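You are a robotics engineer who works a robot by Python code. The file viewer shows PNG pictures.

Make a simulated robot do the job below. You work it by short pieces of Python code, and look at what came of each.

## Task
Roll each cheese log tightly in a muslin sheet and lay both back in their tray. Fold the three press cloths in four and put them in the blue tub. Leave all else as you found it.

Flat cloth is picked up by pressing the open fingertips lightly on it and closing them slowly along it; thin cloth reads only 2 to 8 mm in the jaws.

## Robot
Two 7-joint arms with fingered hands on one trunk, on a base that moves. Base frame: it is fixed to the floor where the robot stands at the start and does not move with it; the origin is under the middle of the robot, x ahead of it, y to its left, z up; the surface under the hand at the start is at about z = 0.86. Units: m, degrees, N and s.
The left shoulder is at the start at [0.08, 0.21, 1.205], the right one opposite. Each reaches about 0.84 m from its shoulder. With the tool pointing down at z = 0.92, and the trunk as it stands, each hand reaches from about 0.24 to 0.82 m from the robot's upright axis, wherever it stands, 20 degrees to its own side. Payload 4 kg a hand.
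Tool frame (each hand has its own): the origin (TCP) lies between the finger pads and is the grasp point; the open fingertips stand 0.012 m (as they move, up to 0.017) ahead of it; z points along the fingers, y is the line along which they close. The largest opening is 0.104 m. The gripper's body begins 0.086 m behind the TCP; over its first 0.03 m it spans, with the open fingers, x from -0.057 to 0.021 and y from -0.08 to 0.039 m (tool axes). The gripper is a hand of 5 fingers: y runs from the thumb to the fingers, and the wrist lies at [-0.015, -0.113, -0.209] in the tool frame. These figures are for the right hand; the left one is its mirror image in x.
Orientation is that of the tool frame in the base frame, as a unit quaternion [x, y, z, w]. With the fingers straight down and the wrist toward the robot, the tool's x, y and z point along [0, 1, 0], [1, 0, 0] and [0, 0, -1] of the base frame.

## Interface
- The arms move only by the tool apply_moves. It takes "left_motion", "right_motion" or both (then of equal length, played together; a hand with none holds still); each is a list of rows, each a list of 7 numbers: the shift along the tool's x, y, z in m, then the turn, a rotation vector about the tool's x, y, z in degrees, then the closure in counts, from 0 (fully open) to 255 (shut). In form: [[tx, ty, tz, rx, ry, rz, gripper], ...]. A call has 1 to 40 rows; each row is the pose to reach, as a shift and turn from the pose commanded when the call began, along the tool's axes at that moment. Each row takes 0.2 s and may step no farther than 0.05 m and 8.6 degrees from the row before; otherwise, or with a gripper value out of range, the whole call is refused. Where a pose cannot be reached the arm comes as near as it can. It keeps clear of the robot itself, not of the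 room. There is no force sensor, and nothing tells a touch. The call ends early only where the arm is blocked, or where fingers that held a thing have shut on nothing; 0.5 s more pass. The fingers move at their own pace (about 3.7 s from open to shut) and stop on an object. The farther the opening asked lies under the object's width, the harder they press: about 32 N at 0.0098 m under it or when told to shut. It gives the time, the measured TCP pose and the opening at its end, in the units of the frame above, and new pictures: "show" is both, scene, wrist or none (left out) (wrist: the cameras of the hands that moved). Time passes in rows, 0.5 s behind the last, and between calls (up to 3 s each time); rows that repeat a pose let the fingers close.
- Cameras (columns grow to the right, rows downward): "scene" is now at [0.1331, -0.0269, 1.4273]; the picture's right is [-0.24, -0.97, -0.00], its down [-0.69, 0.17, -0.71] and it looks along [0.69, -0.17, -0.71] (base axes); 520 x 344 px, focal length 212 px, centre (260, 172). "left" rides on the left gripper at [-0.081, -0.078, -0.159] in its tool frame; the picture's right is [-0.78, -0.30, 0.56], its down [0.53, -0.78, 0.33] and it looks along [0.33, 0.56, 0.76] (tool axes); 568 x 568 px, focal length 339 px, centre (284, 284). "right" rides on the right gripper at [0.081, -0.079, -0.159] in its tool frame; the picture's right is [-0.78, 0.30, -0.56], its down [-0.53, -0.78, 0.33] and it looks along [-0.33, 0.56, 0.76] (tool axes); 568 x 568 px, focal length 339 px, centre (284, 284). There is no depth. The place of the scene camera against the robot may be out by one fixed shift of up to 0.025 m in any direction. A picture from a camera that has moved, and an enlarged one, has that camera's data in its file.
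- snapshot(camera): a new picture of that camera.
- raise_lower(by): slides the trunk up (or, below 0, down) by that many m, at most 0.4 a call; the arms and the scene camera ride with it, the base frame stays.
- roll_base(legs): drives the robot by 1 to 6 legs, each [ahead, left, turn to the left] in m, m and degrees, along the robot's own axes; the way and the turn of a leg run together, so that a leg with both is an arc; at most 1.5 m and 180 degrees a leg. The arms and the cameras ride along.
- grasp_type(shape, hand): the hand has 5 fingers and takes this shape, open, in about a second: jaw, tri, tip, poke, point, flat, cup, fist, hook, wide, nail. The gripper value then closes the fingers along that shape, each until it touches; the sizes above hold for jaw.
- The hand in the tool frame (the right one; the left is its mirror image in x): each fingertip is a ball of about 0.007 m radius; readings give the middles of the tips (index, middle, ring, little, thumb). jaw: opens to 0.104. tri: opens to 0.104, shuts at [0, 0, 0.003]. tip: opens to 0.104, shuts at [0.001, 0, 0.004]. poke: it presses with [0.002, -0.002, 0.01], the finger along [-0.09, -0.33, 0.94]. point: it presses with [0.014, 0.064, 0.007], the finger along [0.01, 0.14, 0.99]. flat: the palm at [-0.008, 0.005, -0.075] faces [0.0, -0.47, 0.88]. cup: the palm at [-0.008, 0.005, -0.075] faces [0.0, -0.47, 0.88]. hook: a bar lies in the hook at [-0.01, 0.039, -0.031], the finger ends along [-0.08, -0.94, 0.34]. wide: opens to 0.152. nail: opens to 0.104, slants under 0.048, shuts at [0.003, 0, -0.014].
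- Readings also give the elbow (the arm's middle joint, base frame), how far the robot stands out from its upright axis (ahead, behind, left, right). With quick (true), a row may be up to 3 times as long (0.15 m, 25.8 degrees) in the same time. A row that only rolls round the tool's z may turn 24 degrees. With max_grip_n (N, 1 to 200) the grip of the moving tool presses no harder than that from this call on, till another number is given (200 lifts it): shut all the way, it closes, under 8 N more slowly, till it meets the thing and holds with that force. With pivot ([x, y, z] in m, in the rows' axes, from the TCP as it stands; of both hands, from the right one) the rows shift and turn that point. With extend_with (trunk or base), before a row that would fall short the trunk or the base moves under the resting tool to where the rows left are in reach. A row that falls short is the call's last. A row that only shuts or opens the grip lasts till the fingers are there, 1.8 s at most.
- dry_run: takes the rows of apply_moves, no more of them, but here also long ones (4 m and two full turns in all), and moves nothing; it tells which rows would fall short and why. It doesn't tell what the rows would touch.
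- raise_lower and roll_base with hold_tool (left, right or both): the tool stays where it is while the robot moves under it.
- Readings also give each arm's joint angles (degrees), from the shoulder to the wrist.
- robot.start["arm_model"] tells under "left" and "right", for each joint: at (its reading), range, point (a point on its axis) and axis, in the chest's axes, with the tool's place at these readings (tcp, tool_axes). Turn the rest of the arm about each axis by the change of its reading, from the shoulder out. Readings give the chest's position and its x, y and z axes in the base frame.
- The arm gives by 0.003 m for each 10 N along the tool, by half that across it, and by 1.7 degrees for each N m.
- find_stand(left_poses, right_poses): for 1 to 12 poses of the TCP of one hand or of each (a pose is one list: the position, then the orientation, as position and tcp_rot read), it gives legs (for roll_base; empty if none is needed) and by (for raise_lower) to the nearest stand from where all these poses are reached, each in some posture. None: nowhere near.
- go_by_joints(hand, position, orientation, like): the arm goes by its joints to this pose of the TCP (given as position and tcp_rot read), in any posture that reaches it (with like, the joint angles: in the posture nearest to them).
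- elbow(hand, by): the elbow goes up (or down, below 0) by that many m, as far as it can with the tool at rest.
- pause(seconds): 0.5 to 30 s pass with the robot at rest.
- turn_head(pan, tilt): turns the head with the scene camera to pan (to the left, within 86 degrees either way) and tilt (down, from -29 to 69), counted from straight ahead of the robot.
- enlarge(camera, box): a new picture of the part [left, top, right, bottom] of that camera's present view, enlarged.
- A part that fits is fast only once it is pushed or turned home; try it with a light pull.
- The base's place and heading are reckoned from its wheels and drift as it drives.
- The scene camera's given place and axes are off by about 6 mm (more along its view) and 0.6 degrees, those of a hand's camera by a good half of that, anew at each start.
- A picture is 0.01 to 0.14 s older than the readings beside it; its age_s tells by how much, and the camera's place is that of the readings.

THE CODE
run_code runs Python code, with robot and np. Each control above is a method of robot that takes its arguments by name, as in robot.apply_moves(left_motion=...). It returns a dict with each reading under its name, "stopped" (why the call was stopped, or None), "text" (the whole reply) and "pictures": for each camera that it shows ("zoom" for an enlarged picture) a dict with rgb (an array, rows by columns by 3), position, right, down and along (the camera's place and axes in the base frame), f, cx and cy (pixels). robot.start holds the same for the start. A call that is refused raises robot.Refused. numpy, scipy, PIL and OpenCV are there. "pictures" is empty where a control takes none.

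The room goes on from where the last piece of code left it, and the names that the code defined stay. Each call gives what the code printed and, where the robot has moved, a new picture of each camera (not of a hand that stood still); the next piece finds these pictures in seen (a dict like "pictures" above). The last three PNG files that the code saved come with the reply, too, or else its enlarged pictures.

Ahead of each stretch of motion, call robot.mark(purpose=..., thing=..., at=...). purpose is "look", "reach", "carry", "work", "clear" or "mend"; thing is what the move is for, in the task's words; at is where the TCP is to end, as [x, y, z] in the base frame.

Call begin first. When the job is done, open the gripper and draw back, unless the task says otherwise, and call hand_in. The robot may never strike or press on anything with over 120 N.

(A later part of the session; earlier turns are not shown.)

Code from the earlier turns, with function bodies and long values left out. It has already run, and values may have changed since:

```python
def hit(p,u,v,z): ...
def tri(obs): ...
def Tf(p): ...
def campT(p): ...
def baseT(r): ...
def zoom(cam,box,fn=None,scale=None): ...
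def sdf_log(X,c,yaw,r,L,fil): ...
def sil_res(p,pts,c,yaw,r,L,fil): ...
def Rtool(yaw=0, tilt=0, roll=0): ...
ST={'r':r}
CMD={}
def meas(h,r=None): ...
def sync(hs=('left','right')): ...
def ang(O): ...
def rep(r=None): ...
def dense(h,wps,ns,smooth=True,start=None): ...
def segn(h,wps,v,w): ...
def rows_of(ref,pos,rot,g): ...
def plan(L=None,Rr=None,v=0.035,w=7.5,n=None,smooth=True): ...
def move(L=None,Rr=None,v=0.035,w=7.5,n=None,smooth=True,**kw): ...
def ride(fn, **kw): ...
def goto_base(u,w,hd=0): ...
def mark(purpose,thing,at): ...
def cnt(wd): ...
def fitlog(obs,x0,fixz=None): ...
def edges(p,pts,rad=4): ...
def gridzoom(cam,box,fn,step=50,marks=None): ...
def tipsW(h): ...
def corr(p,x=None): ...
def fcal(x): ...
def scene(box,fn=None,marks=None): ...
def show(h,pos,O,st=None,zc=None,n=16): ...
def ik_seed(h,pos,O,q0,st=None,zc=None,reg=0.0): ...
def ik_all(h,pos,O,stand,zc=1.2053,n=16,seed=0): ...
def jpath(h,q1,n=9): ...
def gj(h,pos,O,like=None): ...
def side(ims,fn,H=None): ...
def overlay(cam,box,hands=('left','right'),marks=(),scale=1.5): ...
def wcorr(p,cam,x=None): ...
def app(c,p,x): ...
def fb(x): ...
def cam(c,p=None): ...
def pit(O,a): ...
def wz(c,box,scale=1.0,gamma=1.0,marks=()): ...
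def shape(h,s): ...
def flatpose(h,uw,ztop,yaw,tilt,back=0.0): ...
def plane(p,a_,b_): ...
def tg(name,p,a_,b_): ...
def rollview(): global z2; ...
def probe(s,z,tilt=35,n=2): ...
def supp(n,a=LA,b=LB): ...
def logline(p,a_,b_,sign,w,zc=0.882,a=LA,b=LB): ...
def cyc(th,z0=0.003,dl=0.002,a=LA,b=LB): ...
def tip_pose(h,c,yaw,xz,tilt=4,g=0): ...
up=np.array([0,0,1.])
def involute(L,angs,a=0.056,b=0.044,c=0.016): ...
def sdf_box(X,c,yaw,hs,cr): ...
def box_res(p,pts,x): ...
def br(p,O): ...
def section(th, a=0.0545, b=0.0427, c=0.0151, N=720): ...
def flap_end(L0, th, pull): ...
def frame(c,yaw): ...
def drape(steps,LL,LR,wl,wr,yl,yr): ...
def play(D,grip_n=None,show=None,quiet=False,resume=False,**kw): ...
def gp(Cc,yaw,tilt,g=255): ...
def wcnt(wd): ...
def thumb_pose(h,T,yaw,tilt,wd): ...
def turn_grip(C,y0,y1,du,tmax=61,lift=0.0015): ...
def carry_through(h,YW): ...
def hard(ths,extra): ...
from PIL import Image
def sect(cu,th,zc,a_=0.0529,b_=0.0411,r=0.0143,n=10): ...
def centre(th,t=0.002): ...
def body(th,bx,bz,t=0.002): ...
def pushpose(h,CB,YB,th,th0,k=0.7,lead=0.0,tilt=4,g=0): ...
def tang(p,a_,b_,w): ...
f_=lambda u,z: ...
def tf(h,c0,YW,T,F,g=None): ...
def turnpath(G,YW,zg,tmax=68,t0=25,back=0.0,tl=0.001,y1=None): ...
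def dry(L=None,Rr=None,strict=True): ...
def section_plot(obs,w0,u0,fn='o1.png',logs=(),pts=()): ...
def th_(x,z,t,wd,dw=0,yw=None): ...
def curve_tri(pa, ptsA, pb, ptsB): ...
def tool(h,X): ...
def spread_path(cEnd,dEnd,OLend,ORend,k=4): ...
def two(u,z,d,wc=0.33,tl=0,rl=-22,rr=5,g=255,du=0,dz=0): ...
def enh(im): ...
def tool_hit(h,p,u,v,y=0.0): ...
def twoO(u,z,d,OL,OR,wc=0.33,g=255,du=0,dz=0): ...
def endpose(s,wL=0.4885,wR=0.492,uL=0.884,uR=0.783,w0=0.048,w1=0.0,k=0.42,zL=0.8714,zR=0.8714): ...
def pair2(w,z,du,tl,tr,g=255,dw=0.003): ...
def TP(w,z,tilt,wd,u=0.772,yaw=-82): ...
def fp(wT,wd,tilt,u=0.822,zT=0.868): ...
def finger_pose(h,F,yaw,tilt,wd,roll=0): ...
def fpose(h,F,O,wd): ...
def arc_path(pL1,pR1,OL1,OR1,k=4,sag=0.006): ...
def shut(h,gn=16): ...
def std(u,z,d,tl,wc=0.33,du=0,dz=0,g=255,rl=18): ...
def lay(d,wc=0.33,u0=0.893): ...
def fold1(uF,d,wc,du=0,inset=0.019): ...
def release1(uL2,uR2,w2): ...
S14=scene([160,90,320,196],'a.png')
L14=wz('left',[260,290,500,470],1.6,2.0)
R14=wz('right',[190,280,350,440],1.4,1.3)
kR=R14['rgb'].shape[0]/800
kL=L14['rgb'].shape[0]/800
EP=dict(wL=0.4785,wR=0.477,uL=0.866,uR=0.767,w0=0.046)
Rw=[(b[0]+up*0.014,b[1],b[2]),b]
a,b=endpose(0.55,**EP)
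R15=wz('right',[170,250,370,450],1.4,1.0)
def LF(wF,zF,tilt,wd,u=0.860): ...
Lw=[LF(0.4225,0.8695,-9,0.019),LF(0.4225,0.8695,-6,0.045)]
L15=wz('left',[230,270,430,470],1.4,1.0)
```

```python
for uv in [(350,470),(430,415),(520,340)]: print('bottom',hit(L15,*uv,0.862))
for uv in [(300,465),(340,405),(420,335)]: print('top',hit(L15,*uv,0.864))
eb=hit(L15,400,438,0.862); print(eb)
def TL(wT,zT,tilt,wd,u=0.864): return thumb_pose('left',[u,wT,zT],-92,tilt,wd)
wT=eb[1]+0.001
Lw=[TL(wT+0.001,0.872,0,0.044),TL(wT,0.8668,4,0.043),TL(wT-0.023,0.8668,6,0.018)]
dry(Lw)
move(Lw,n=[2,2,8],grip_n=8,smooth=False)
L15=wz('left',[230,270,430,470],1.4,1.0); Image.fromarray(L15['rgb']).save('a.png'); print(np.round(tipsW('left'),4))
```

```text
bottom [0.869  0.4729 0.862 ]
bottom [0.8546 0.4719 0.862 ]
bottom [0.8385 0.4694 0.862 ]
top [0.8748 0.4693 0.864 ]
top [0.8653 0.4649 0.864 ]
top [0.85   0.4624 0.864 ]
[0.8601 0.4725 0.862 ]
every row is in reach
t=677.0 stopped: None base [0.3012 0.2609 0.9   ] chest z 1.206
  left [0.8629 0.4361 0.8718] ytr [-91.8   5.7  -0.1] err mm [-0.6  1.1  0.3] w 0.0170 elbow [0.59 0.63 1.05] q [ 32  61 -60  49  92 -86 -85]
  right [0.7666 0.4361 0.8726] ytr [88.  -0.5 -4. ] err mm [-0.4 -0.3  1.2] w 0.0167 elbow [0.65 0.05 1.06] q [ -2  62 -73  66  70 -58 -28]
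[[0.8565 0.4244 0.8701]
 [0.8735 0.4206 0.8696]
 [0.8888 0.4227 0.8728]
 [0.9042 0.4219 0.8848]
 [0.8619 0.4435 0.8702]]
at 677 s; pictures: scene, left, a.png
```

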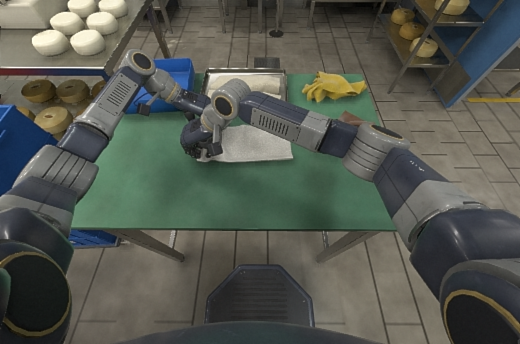

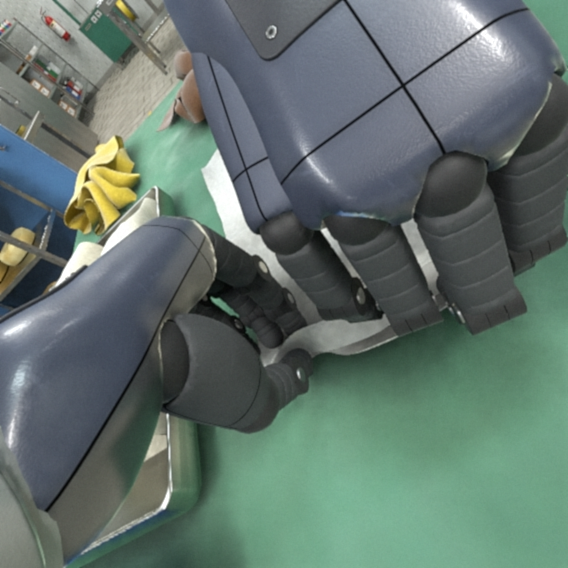

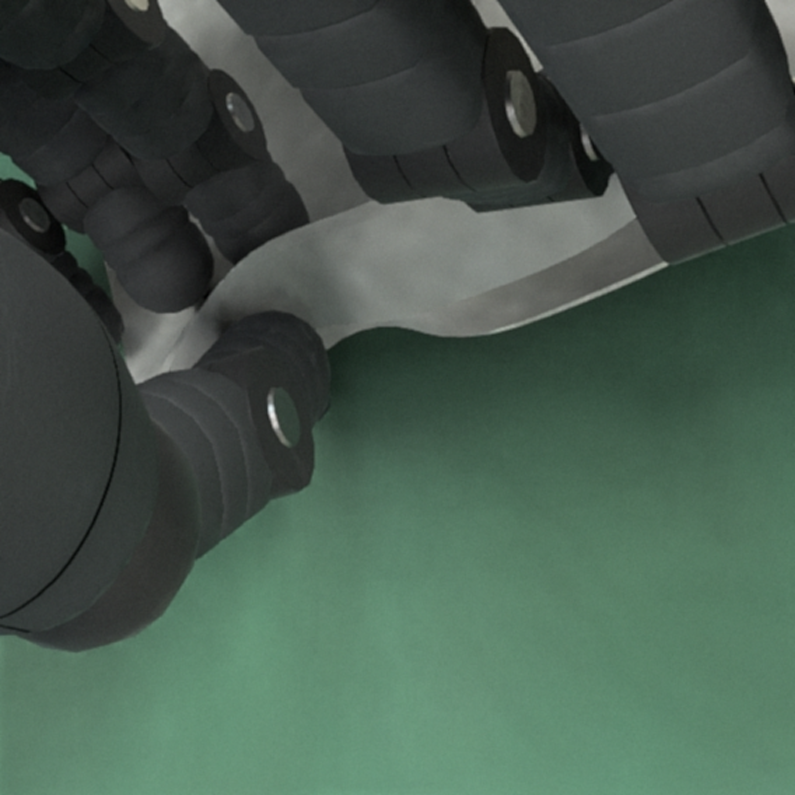

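```python
pL=CMD['left'][0]; pR=CMD['right'][0]
a=(pL+[0,-0.004,0],Rtool(-92,5,0),255); b=(pR+[0,-0.005,0],Rtool(88,-1,-4),255)
move([a],[b],n=[6],grip_n=8,smooth=False,quiet=True)
move([a],[b],n=[2],grip_n=14,quiet=True)
print(ST['r']['left_width'],ST['r']['right_width'])
Lw=[(a[0]+[0,-0.004,0.012],Rtool(-92,2,1),255),(a[0]+[0,-0.022,0.04],Rtool(-92,-3,2),255)]
Rw=[(b[0]+[0,-0.004,0.012],Rtool(88,1,-4),255),(b[0]+[0,-0.022,0.04],Rtool(88,4,-4),255)]
mark('work','white press cloth (second fold)',[0.87,0.22,0.885])
move(Lw,Rw,n=[2,3])
L16=wz('left',[230,250,500,520],1.4,1.0); R16=wz('right',[130,250,400,520],1.4,1.0); side([L16['rgb'],R16['rgb']],'a.png')
S16=scene([160,90,320,196],'b.png')
```

```text
0.0078 0.0058
t=681.2 stopped: None base [0.3012 0.2609 1.    ] chest z 1.206
  left [0.8628 0.4101 0.9119] ytr [-91.9  -3.    2.2] err mm [-0.7  1.2  0.4] w 0.0066 elbow [0.6  0.62 1.07] q [ 30  65 -62  60  86 -86 -72]
  right [0.7671 0.4088 0.9108] ytr [88.1  4.  -4.1] err mm [ 0.1 -0.6 -0.6] w 0.0041 elbow [0.64 0.01 1.06] q [  6  62 -72  75  73 -60 -30]
at 681 s; pictures: scene, right, left, a.png, b.png
```

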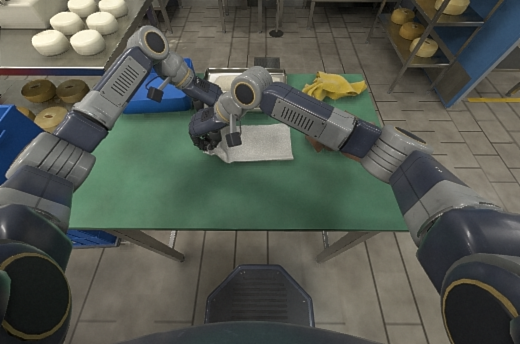

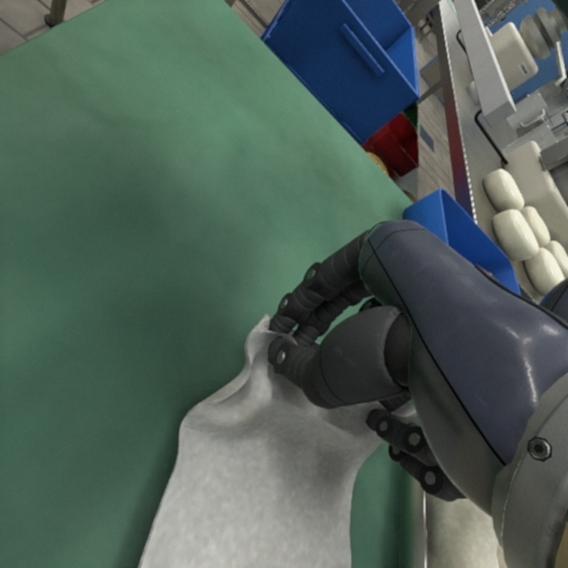

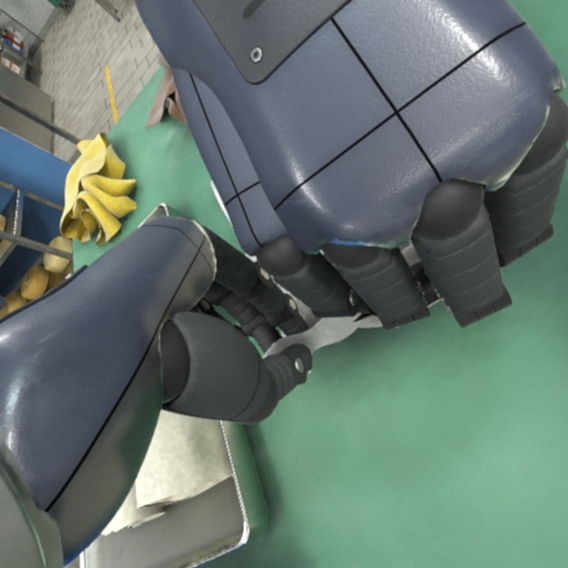

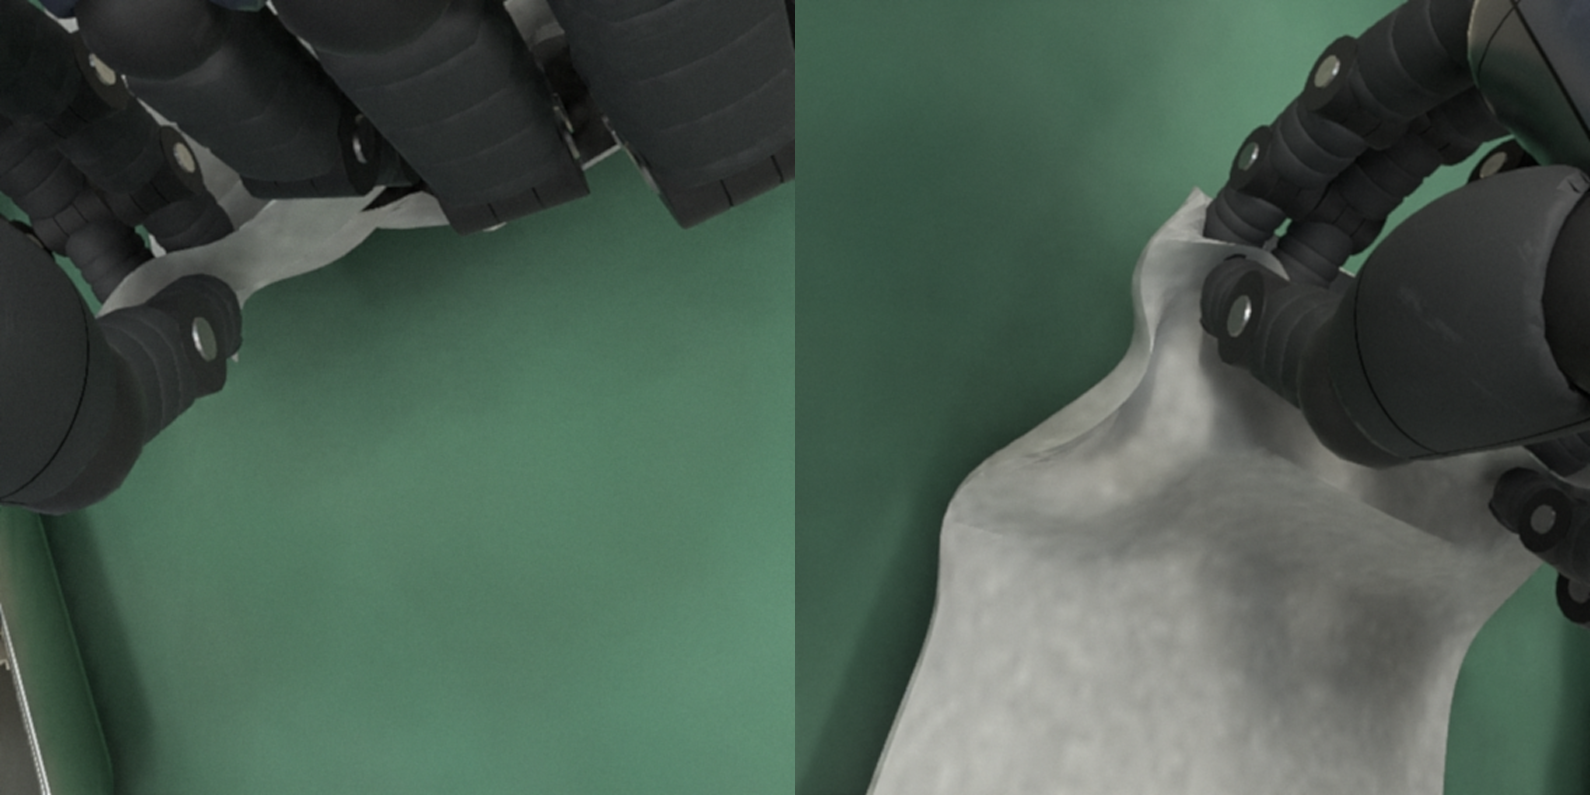

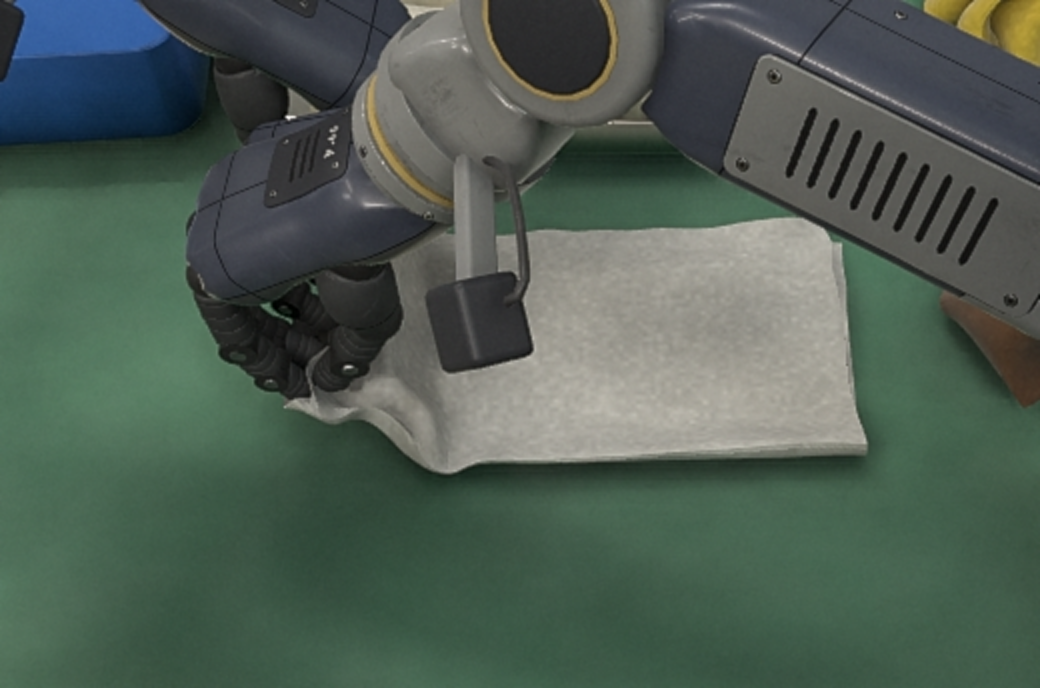

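```python
print([hit(S16,*uv,0.863) for uv in [(842,243),(868,452),(600,230),(600,462)]])
def pair2(w,z,du,tl,tr,g=255,dw=0.0,uL=0.8635,uR=0.767): return (np.array([uL+du,w,z]),Rtool(-92,tl,2),g),(np.array([uR+du,w+dw,z]),Rtool(88,tr,-4),g)
W=[pair2(0.345,0.94,0.002,-8,10),pair2(0.275,0.927,0.004,-14,18),pair2(0.218,0.888,0.005,-18,24)]
Lw=[a for a,b in W];Rw=[b for a,b in W]
dry(Lw,Rw)
move(Lw,Rw,n=[4,4,5])
L17=wz('left',[200,200,568,568],1.4,1.0); R17=wz('right',[100,150,460,510],1.4,1.0); side([L17['rgb'],R17['rgb']],'a.png')
S17=scene([200,95,330,181],'b.png')
```

```text
[array([0.8873, 0.1712, 0.863 ]), array([0.7615, 0.1661, 0.863 ]), array([0.8939, 0.2937, 0.863 ]), array([0.7541, 0.2892, 0.863 ])]
every row is in reach
t=685.1 stopped: None base [0.3012 0.2609 0.9   ] chest z 1.206
  left [0.8687 0.2186 0.8881] ytr [-91.7 -17.8   2.2] err mm [0.2 0.6 0.1] w 0.0061 elbow [0.66 0.48 1.11] q [ -3  73 -70  43  77 -77 -52]
  right [0.7717 0.2172 0.8881] ytr [88.1 23.9 -4. ] err mm [-0.3 -0.8  0.1] w 0.0037 elbow [ 0.5  -0.1   0.97] q [ 47  41 -68  84  93 -71 -73]
at 685 s; pictures: scene, right, left, a.png, b.png
```

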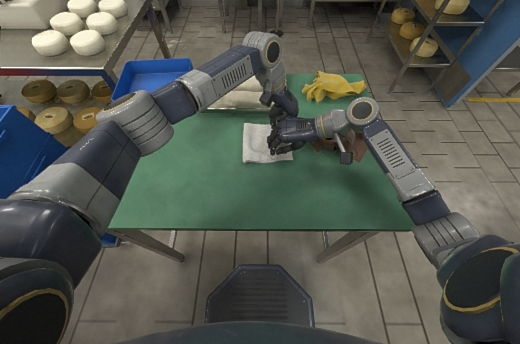

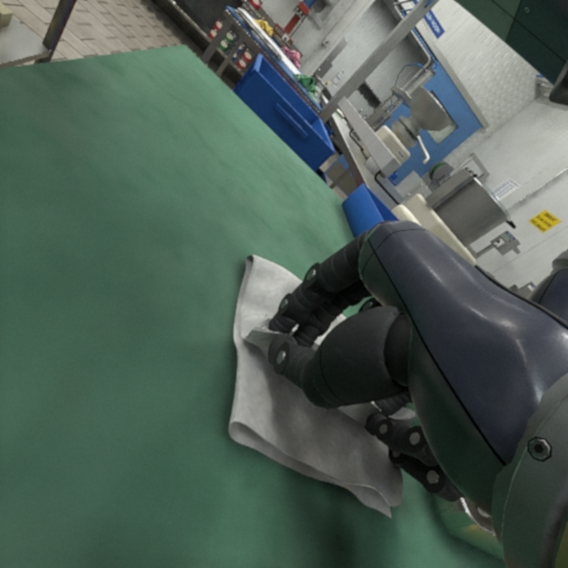

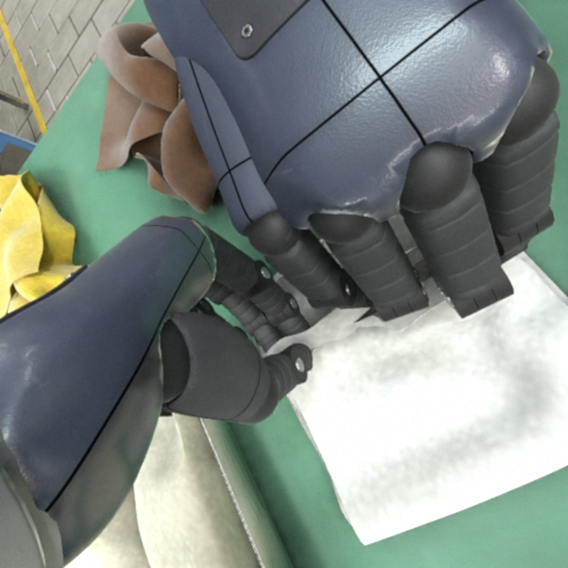

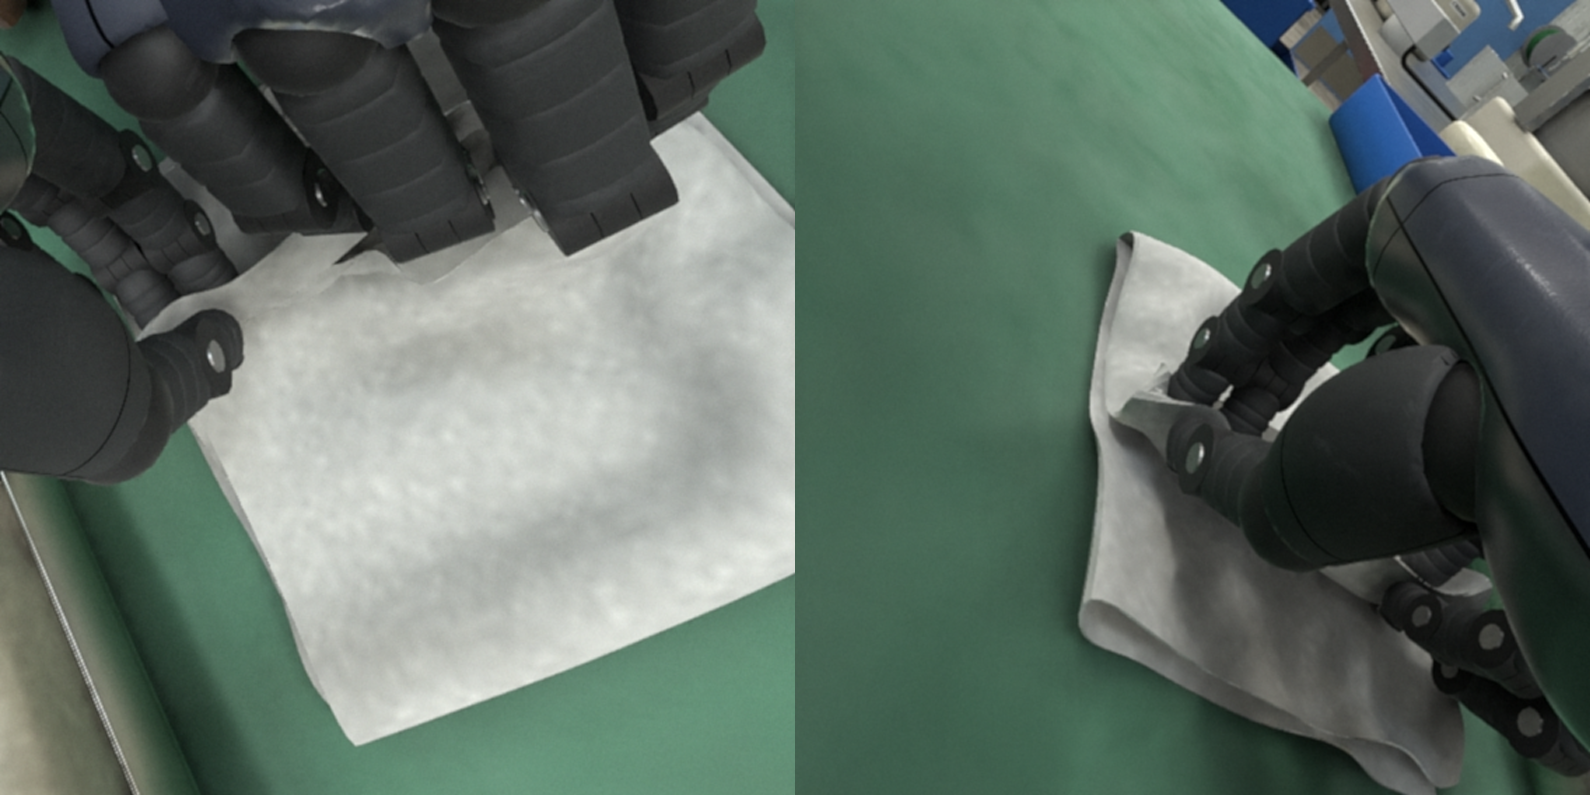

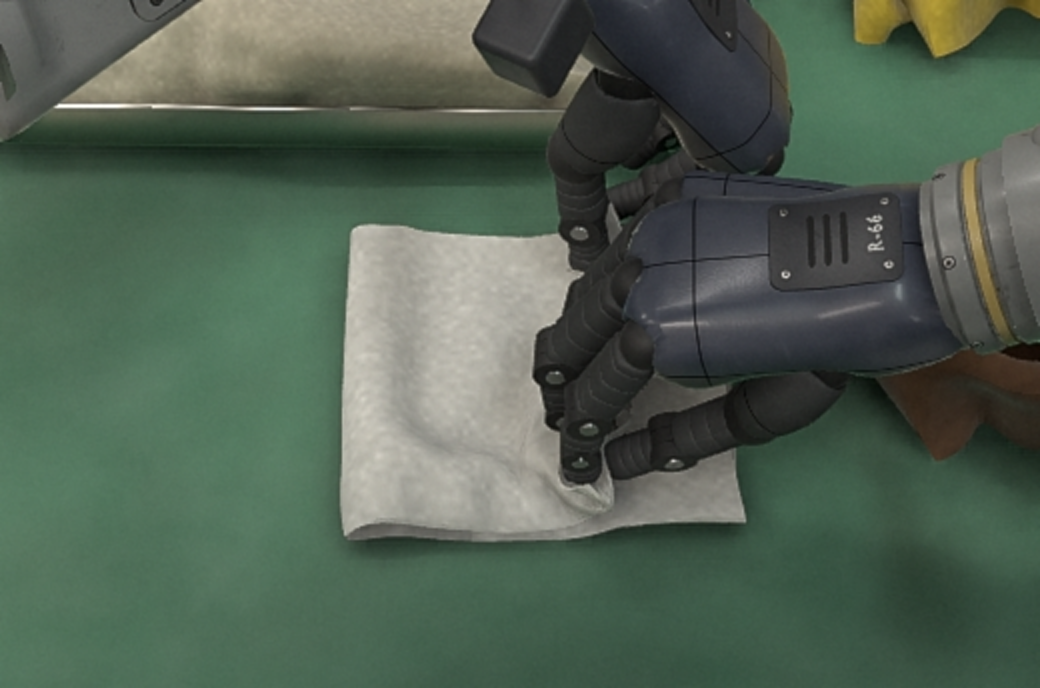

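```python
g1=wcnt(0.03)
Lw=[(np.array([0.8685,0.214,0.885]),Rtool(-92,-18,2),255),(np.array([0.8685,0.211,0.886]),Rtool(-92,-8,2),g1),(np.array([0.866,0.20,0.895]),Rtool(-92,0,2),g1),(np.array([0.86,0.25,0.925]),Rtool(-91,8,0),g1),(np.array([0.83,0.32,0.915]),Rtool(-90,20,0),wcnt(0.012))]
Rw=[(np.array([0.772,0.213,0.885]),Rtool(88,24,-4),255),(np.array([0.771,0.214,0.888]),Rtool(88,10,-3),g1),(np.array([0.77,0.218,0.893]),Rtool(89,0,-1),wcnt(0.038)),(np.array([0.768,0.222,0.895]),Rtool(90,-8,0),wcnt(0.04)),(np.array([0.767,0.223,0.894]),Rtool(90,-8,0),wcnt(0.04))]
dry(Lw,Rw)
mark('clear','white press cloth',Lw[-1][0])
move(Lw,Rw,n=[2,7,2,3,4])
L18=wz('left',[200,150,568,518],1.4,1.3); R18=wz('right',[130,180,450,500],1.4,1.0); side([L18['rgb'],R18['rgb']],'a.png')
S18=scene([215,105,315,175],'b.png')
```

```text
every row is in reach
t=689.8 stopped: None base [0.3012 0.2609 1.    ] chest z 1.206
  left [0.8298 0.3208 0.9152] ytr [-89.8  19.9   0.1] err mm [-0.2  0.8  0.2] w 0.0134 elbow [0.57 0.6  1.01] q [ 30  52 -55  66  95 -80 -72]
  right [0.7668 0.2236 0.8938] ytr [90.2 -8.1 -0.2] err mm [-0.2  0.6 -0.2] w 0.0377 elbow [ 0.6  -0.09  1.05] q [ 30  60 -75  85  77 -79 -41]
at 690 s; pictures: scene, right, left, a.png, b.png
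```

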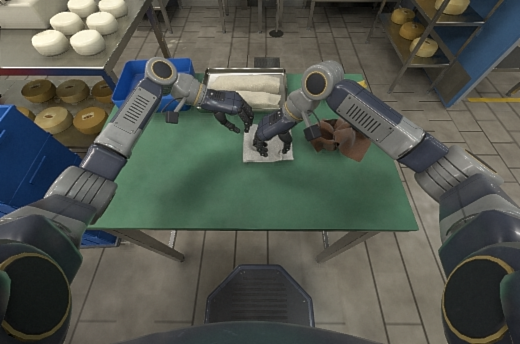

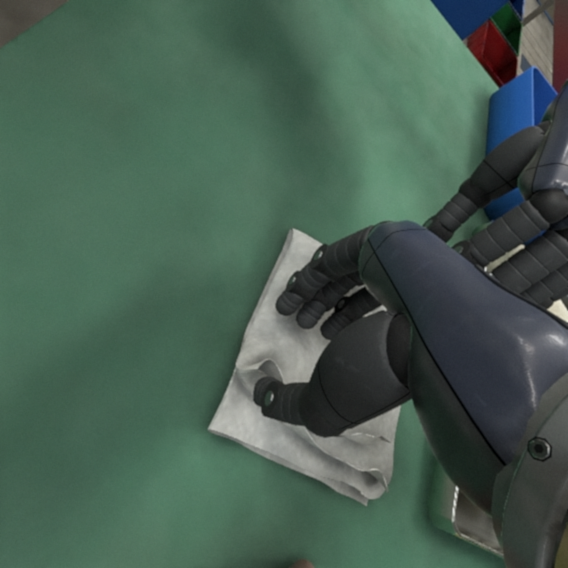

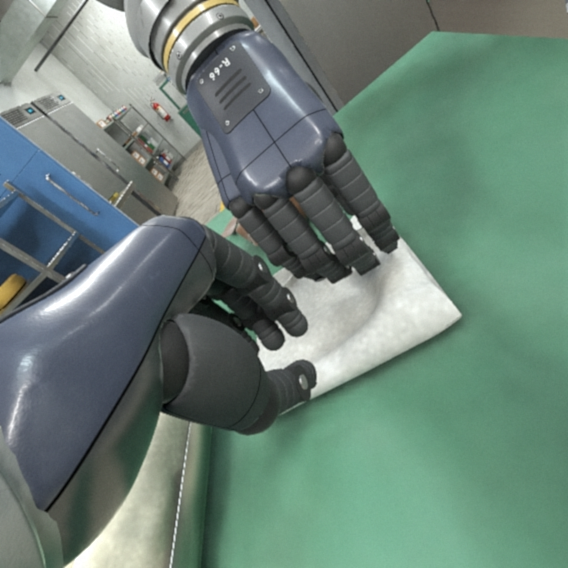

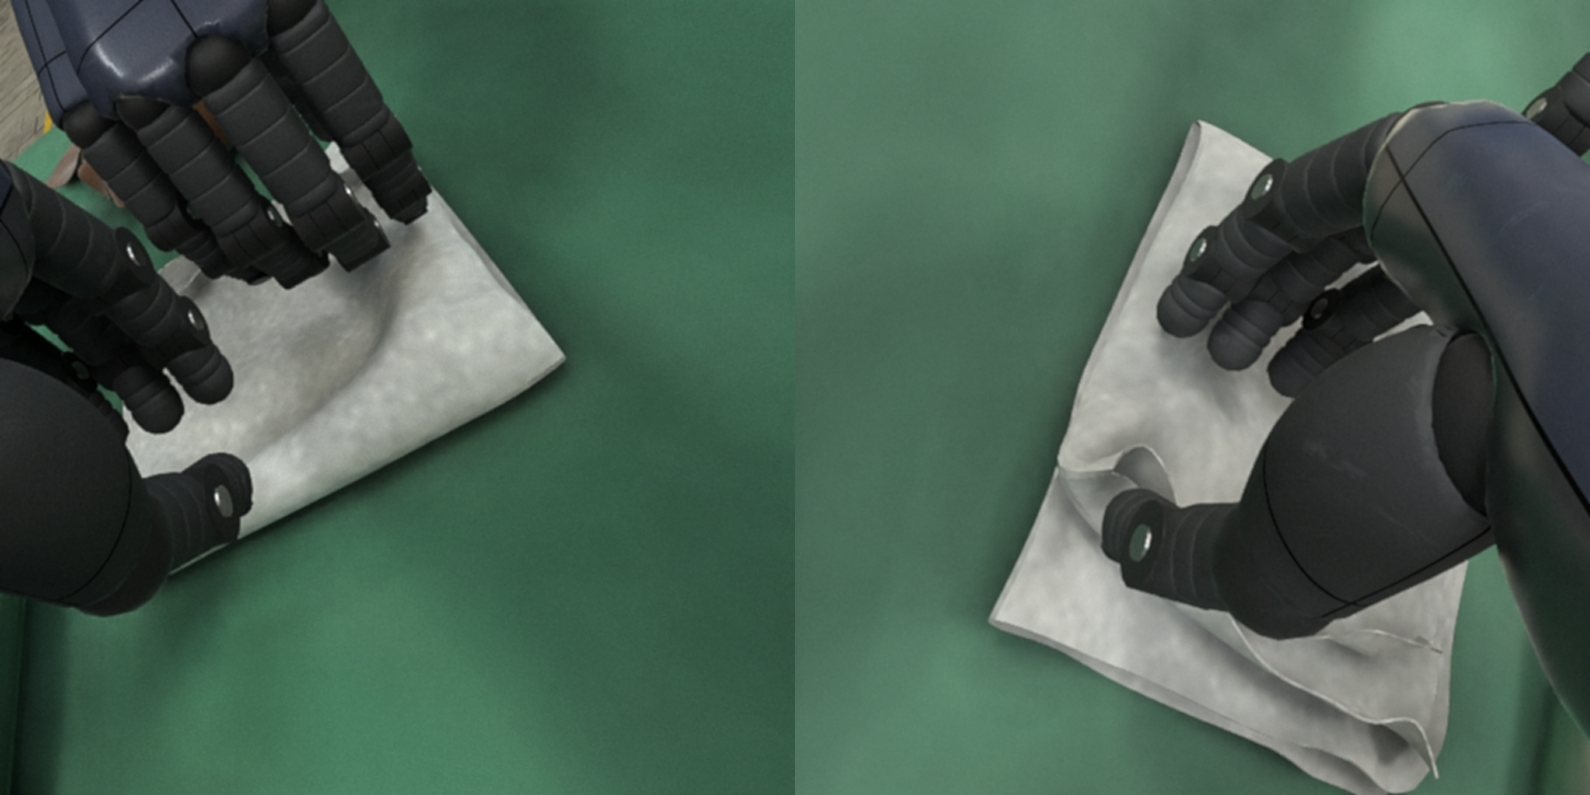

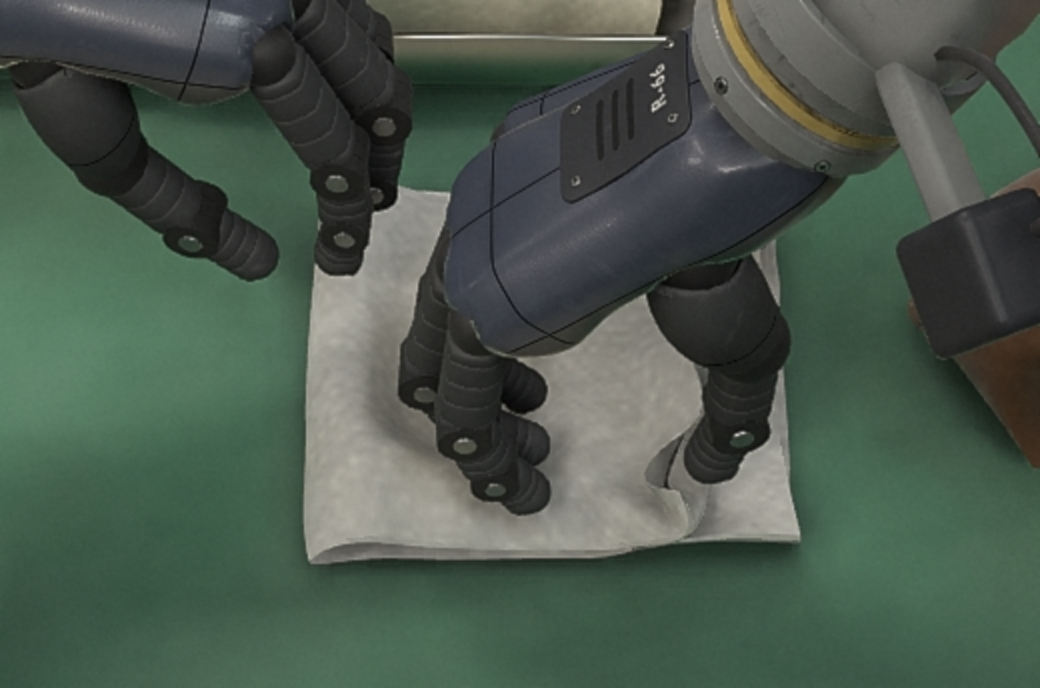

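```python
import inspect
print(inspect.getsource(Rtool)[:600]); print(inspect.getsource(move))
rep()
robot.snapshot(camera='scene')
ps=scene([100,60,400,260],'s1.png')
pl=wz('left',[0,0,568,568],1.0,1.3); pr=wz('right',[0,0,568,568],1.0,1.3)
side([pl['rgb'],pr['rgb']],'w1.png')
```

```text
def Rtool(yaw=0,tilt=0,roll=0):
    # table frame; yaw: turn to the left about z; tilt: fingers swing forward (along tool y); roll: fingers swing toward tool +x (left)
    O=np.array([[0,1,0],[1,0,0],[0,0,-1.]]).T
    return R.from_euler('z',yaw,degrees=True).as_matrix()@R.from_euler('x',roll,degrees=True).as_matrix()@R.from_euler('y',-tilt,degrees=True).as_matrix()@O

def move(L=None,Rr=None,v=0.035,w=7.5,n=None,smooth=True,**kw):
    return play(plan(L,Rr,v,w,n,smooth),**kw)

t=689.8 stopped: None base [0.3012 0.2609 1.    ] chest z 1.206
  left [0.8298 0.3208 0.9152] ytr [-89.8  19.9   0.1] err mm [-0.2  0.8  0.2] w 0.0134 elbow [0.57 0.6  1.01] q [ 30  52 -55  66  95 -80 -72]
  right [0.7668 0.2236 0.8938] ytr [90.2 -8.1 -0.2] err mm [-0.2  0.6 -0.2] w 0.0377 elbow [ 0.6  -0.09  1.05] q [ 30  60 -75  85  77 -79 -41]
at 690 s; pictures: s1.png, w1.png
```

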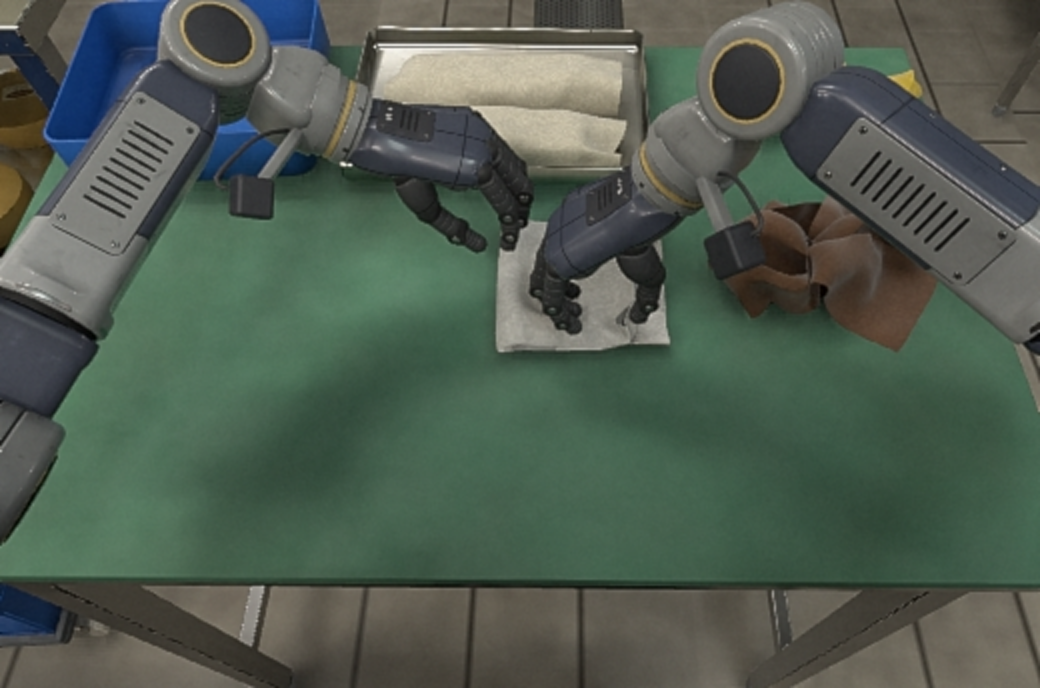

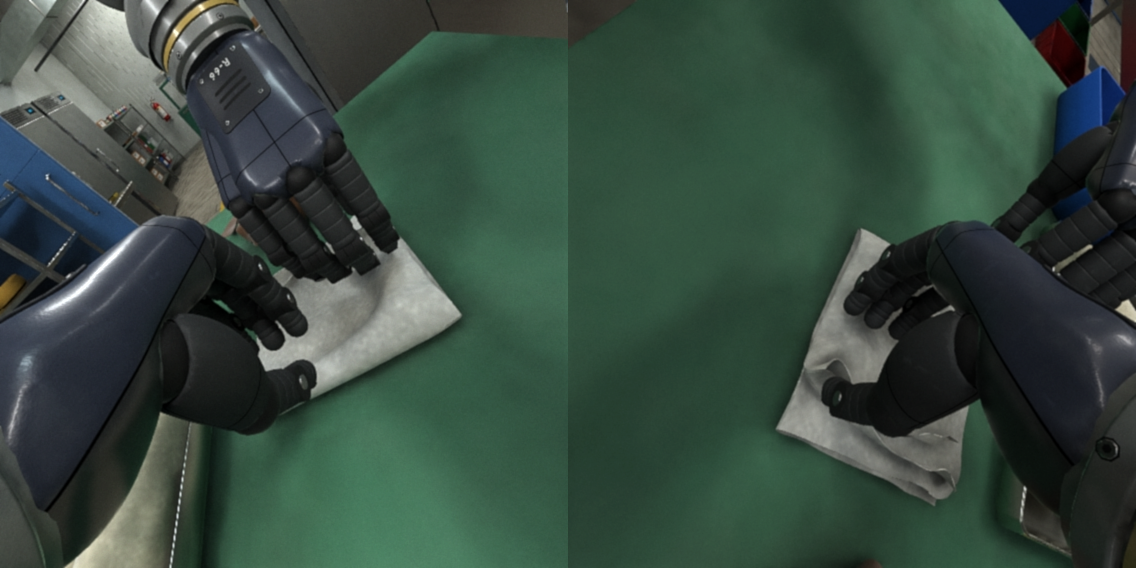

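```python
pr=wz('right',[180,200,440,520],2.0,1.0)
ps=scene([235,115,305,170])
side([pr['rgb'],ps['rgb']],'w1.png',800)
print(pr['rgb'].shape, ps['rgb'].shape)
```

```text
(1136, 1136, 3) (688, 1040, 3)
at 690 s; pictures: none, as the robot has not moved
```

View w1.png

```text
The path w1.png is not an absolute path, it should start with `/`. Maybe you meant /w1.png?
```

```python
import os; print(os.getcwd())
side([pr['rgb'],ps['rgb']],'w2.png',700)
```

```text
/workdir/runs/start0
at 690 s; pictures: w2.png
```

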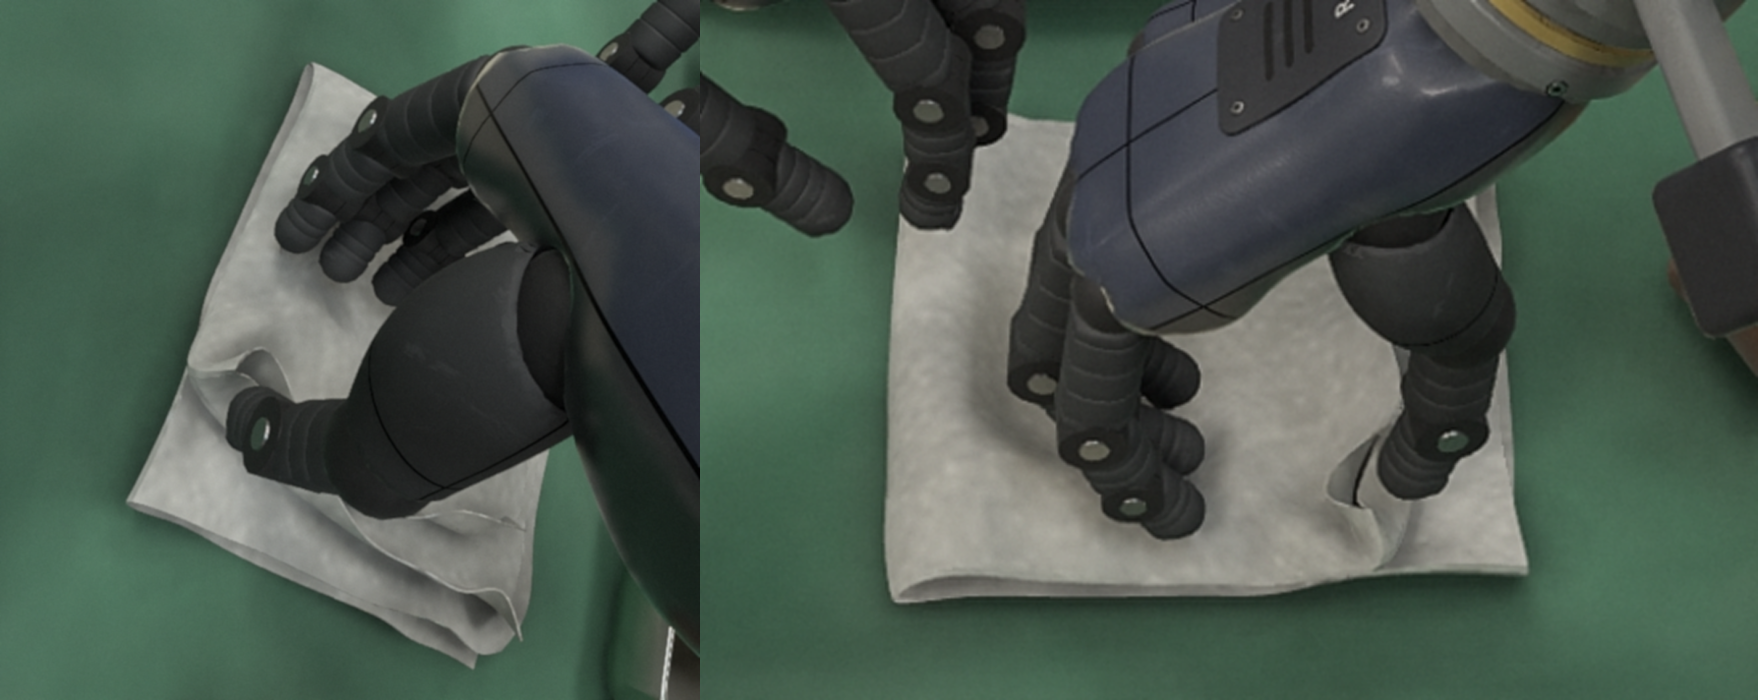

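```python
mark('mend','white press cloth: stroke the curled hem flat',[0.765,0.155,0.88])
Lw=[(np.array([0.825,0.305,0.877]),Rtool(-90,22),wcnt(0.006))]
Rw=[finger_pose('right',[0.764,0.238,0.874],90,-10,0.04)]
dry(Lw,Rw)
move(Lw,Rw,n=[4],quiet=True)
Rw=[finger_pose('right',[0.764,0.215,0.8735],91,-10,0.04),finger_pose('right',[0.763,0.195,0.8725],92,-10,0.04),finger_pose('right',[0.763,0.176,0.8715],93,-10,0.04)]
move(Rr=Rw,n=[3,3,3])
pr=wz('right',[180,200,440,520],2.0,1.0)
ps=scene([235,115,305,170])
side([pr['rgb'],ps['rgb']],'w3.png',700)
```

```text
every row is in reach
t=693.4 stopped: None base [0.3012 0.2609 0.9   ] chest z 1.206
  left [0.8242 0.305  0.8779] ytr [-89.9  21.9  -0.1] err mm [-0.8 -0.   0.9] w 0.0085 elbow [0.56 0.59 1.  ] q [ 28  48 -55  62  94 -77 -78]
  right [0.7702 0.1502 0.8798] ytr [93.  -9.8  0.2] err mm [-0.2 -0.3 -0.3] w 0.0377 elbow [ 0.57 -0.13  1.05] q [ 40  59 -76  84  80 -83 -53]
at 693 s; pictures: scene, right, left, w3.png
```

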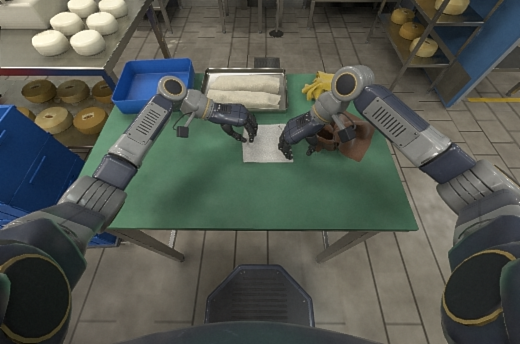

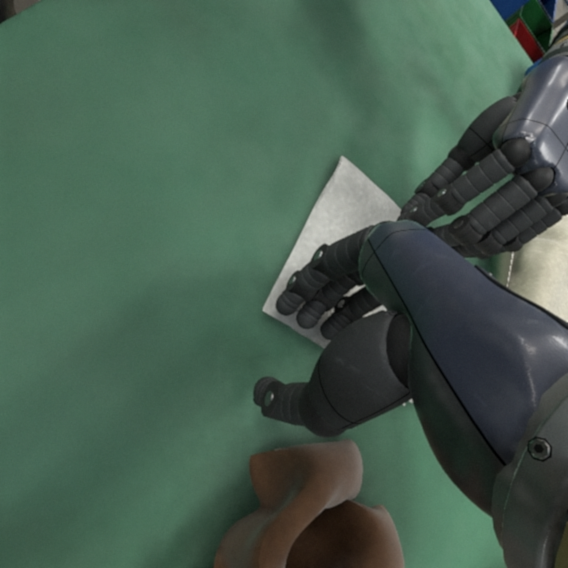

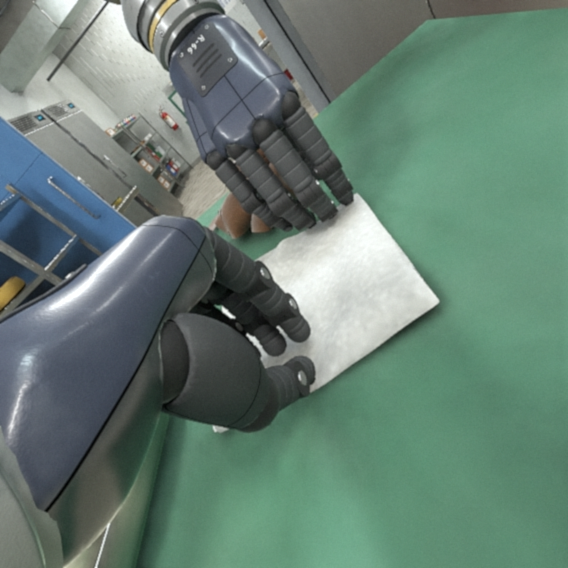

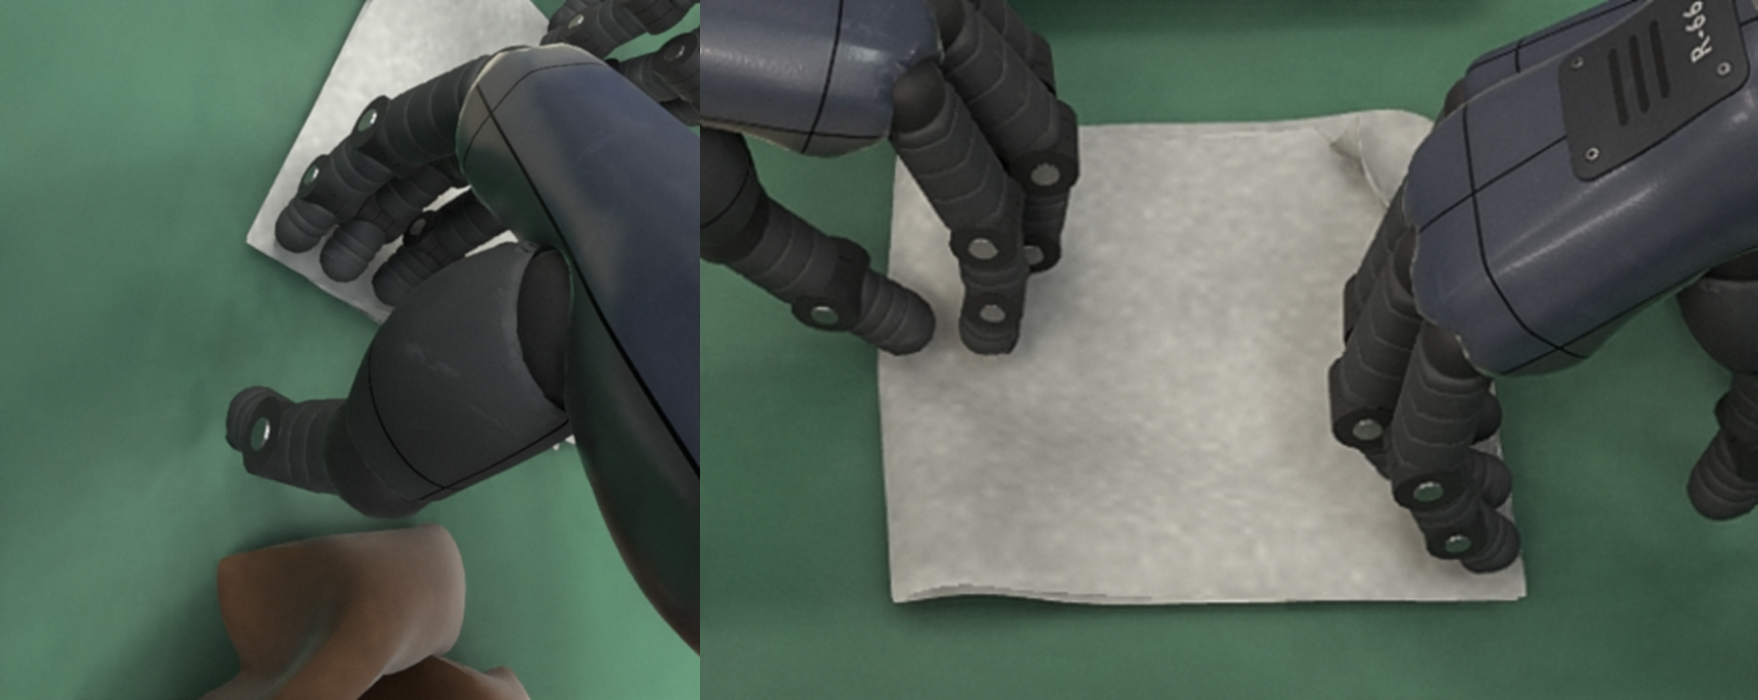

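```python
mark('mend','white press cloth: far corner of the hem',[0.85,0.2,0.90])
Rw=[finger_pose('right',[0.765,0.172,0.893],93,-10,0.04),finger_pose('right',[0.81,0.215,0.905],92,-10,0.04)]
dry(None,Rw)
move(Rr=Rw,n=[3,4])
pr=wz('right',[180,200,440,520],2.0,1.0)
ps=scene([235,115,305,170])
side([pr['rgb'],ps['rgb']],'w4.png',700)
```

```text
every row is in reach
t=696.0 stopped: None base [0.3012 0.2609 1.    ] chest z 1.206
  left [0.8246 0.3055 0.8787] ytr [-89.9  21.9  -0.1] err mm [-0.4  0.5  1.7] w 0.0060 elbow [0.56 0.59 1.  ] q [ 28  48 -55  63  94 -77 -77]
  right [0.8172 0.189  0.9127] ytr [92.2 -9.7 -0. ] err mm [ 0.3 -0.3 -0.9] w 0.0379 elbow [ 0.62 -0.09  1.08] q [ 28  66 -71  73  83 -83 -52]
at 696 s; pictures: scene, right, w4.png
```

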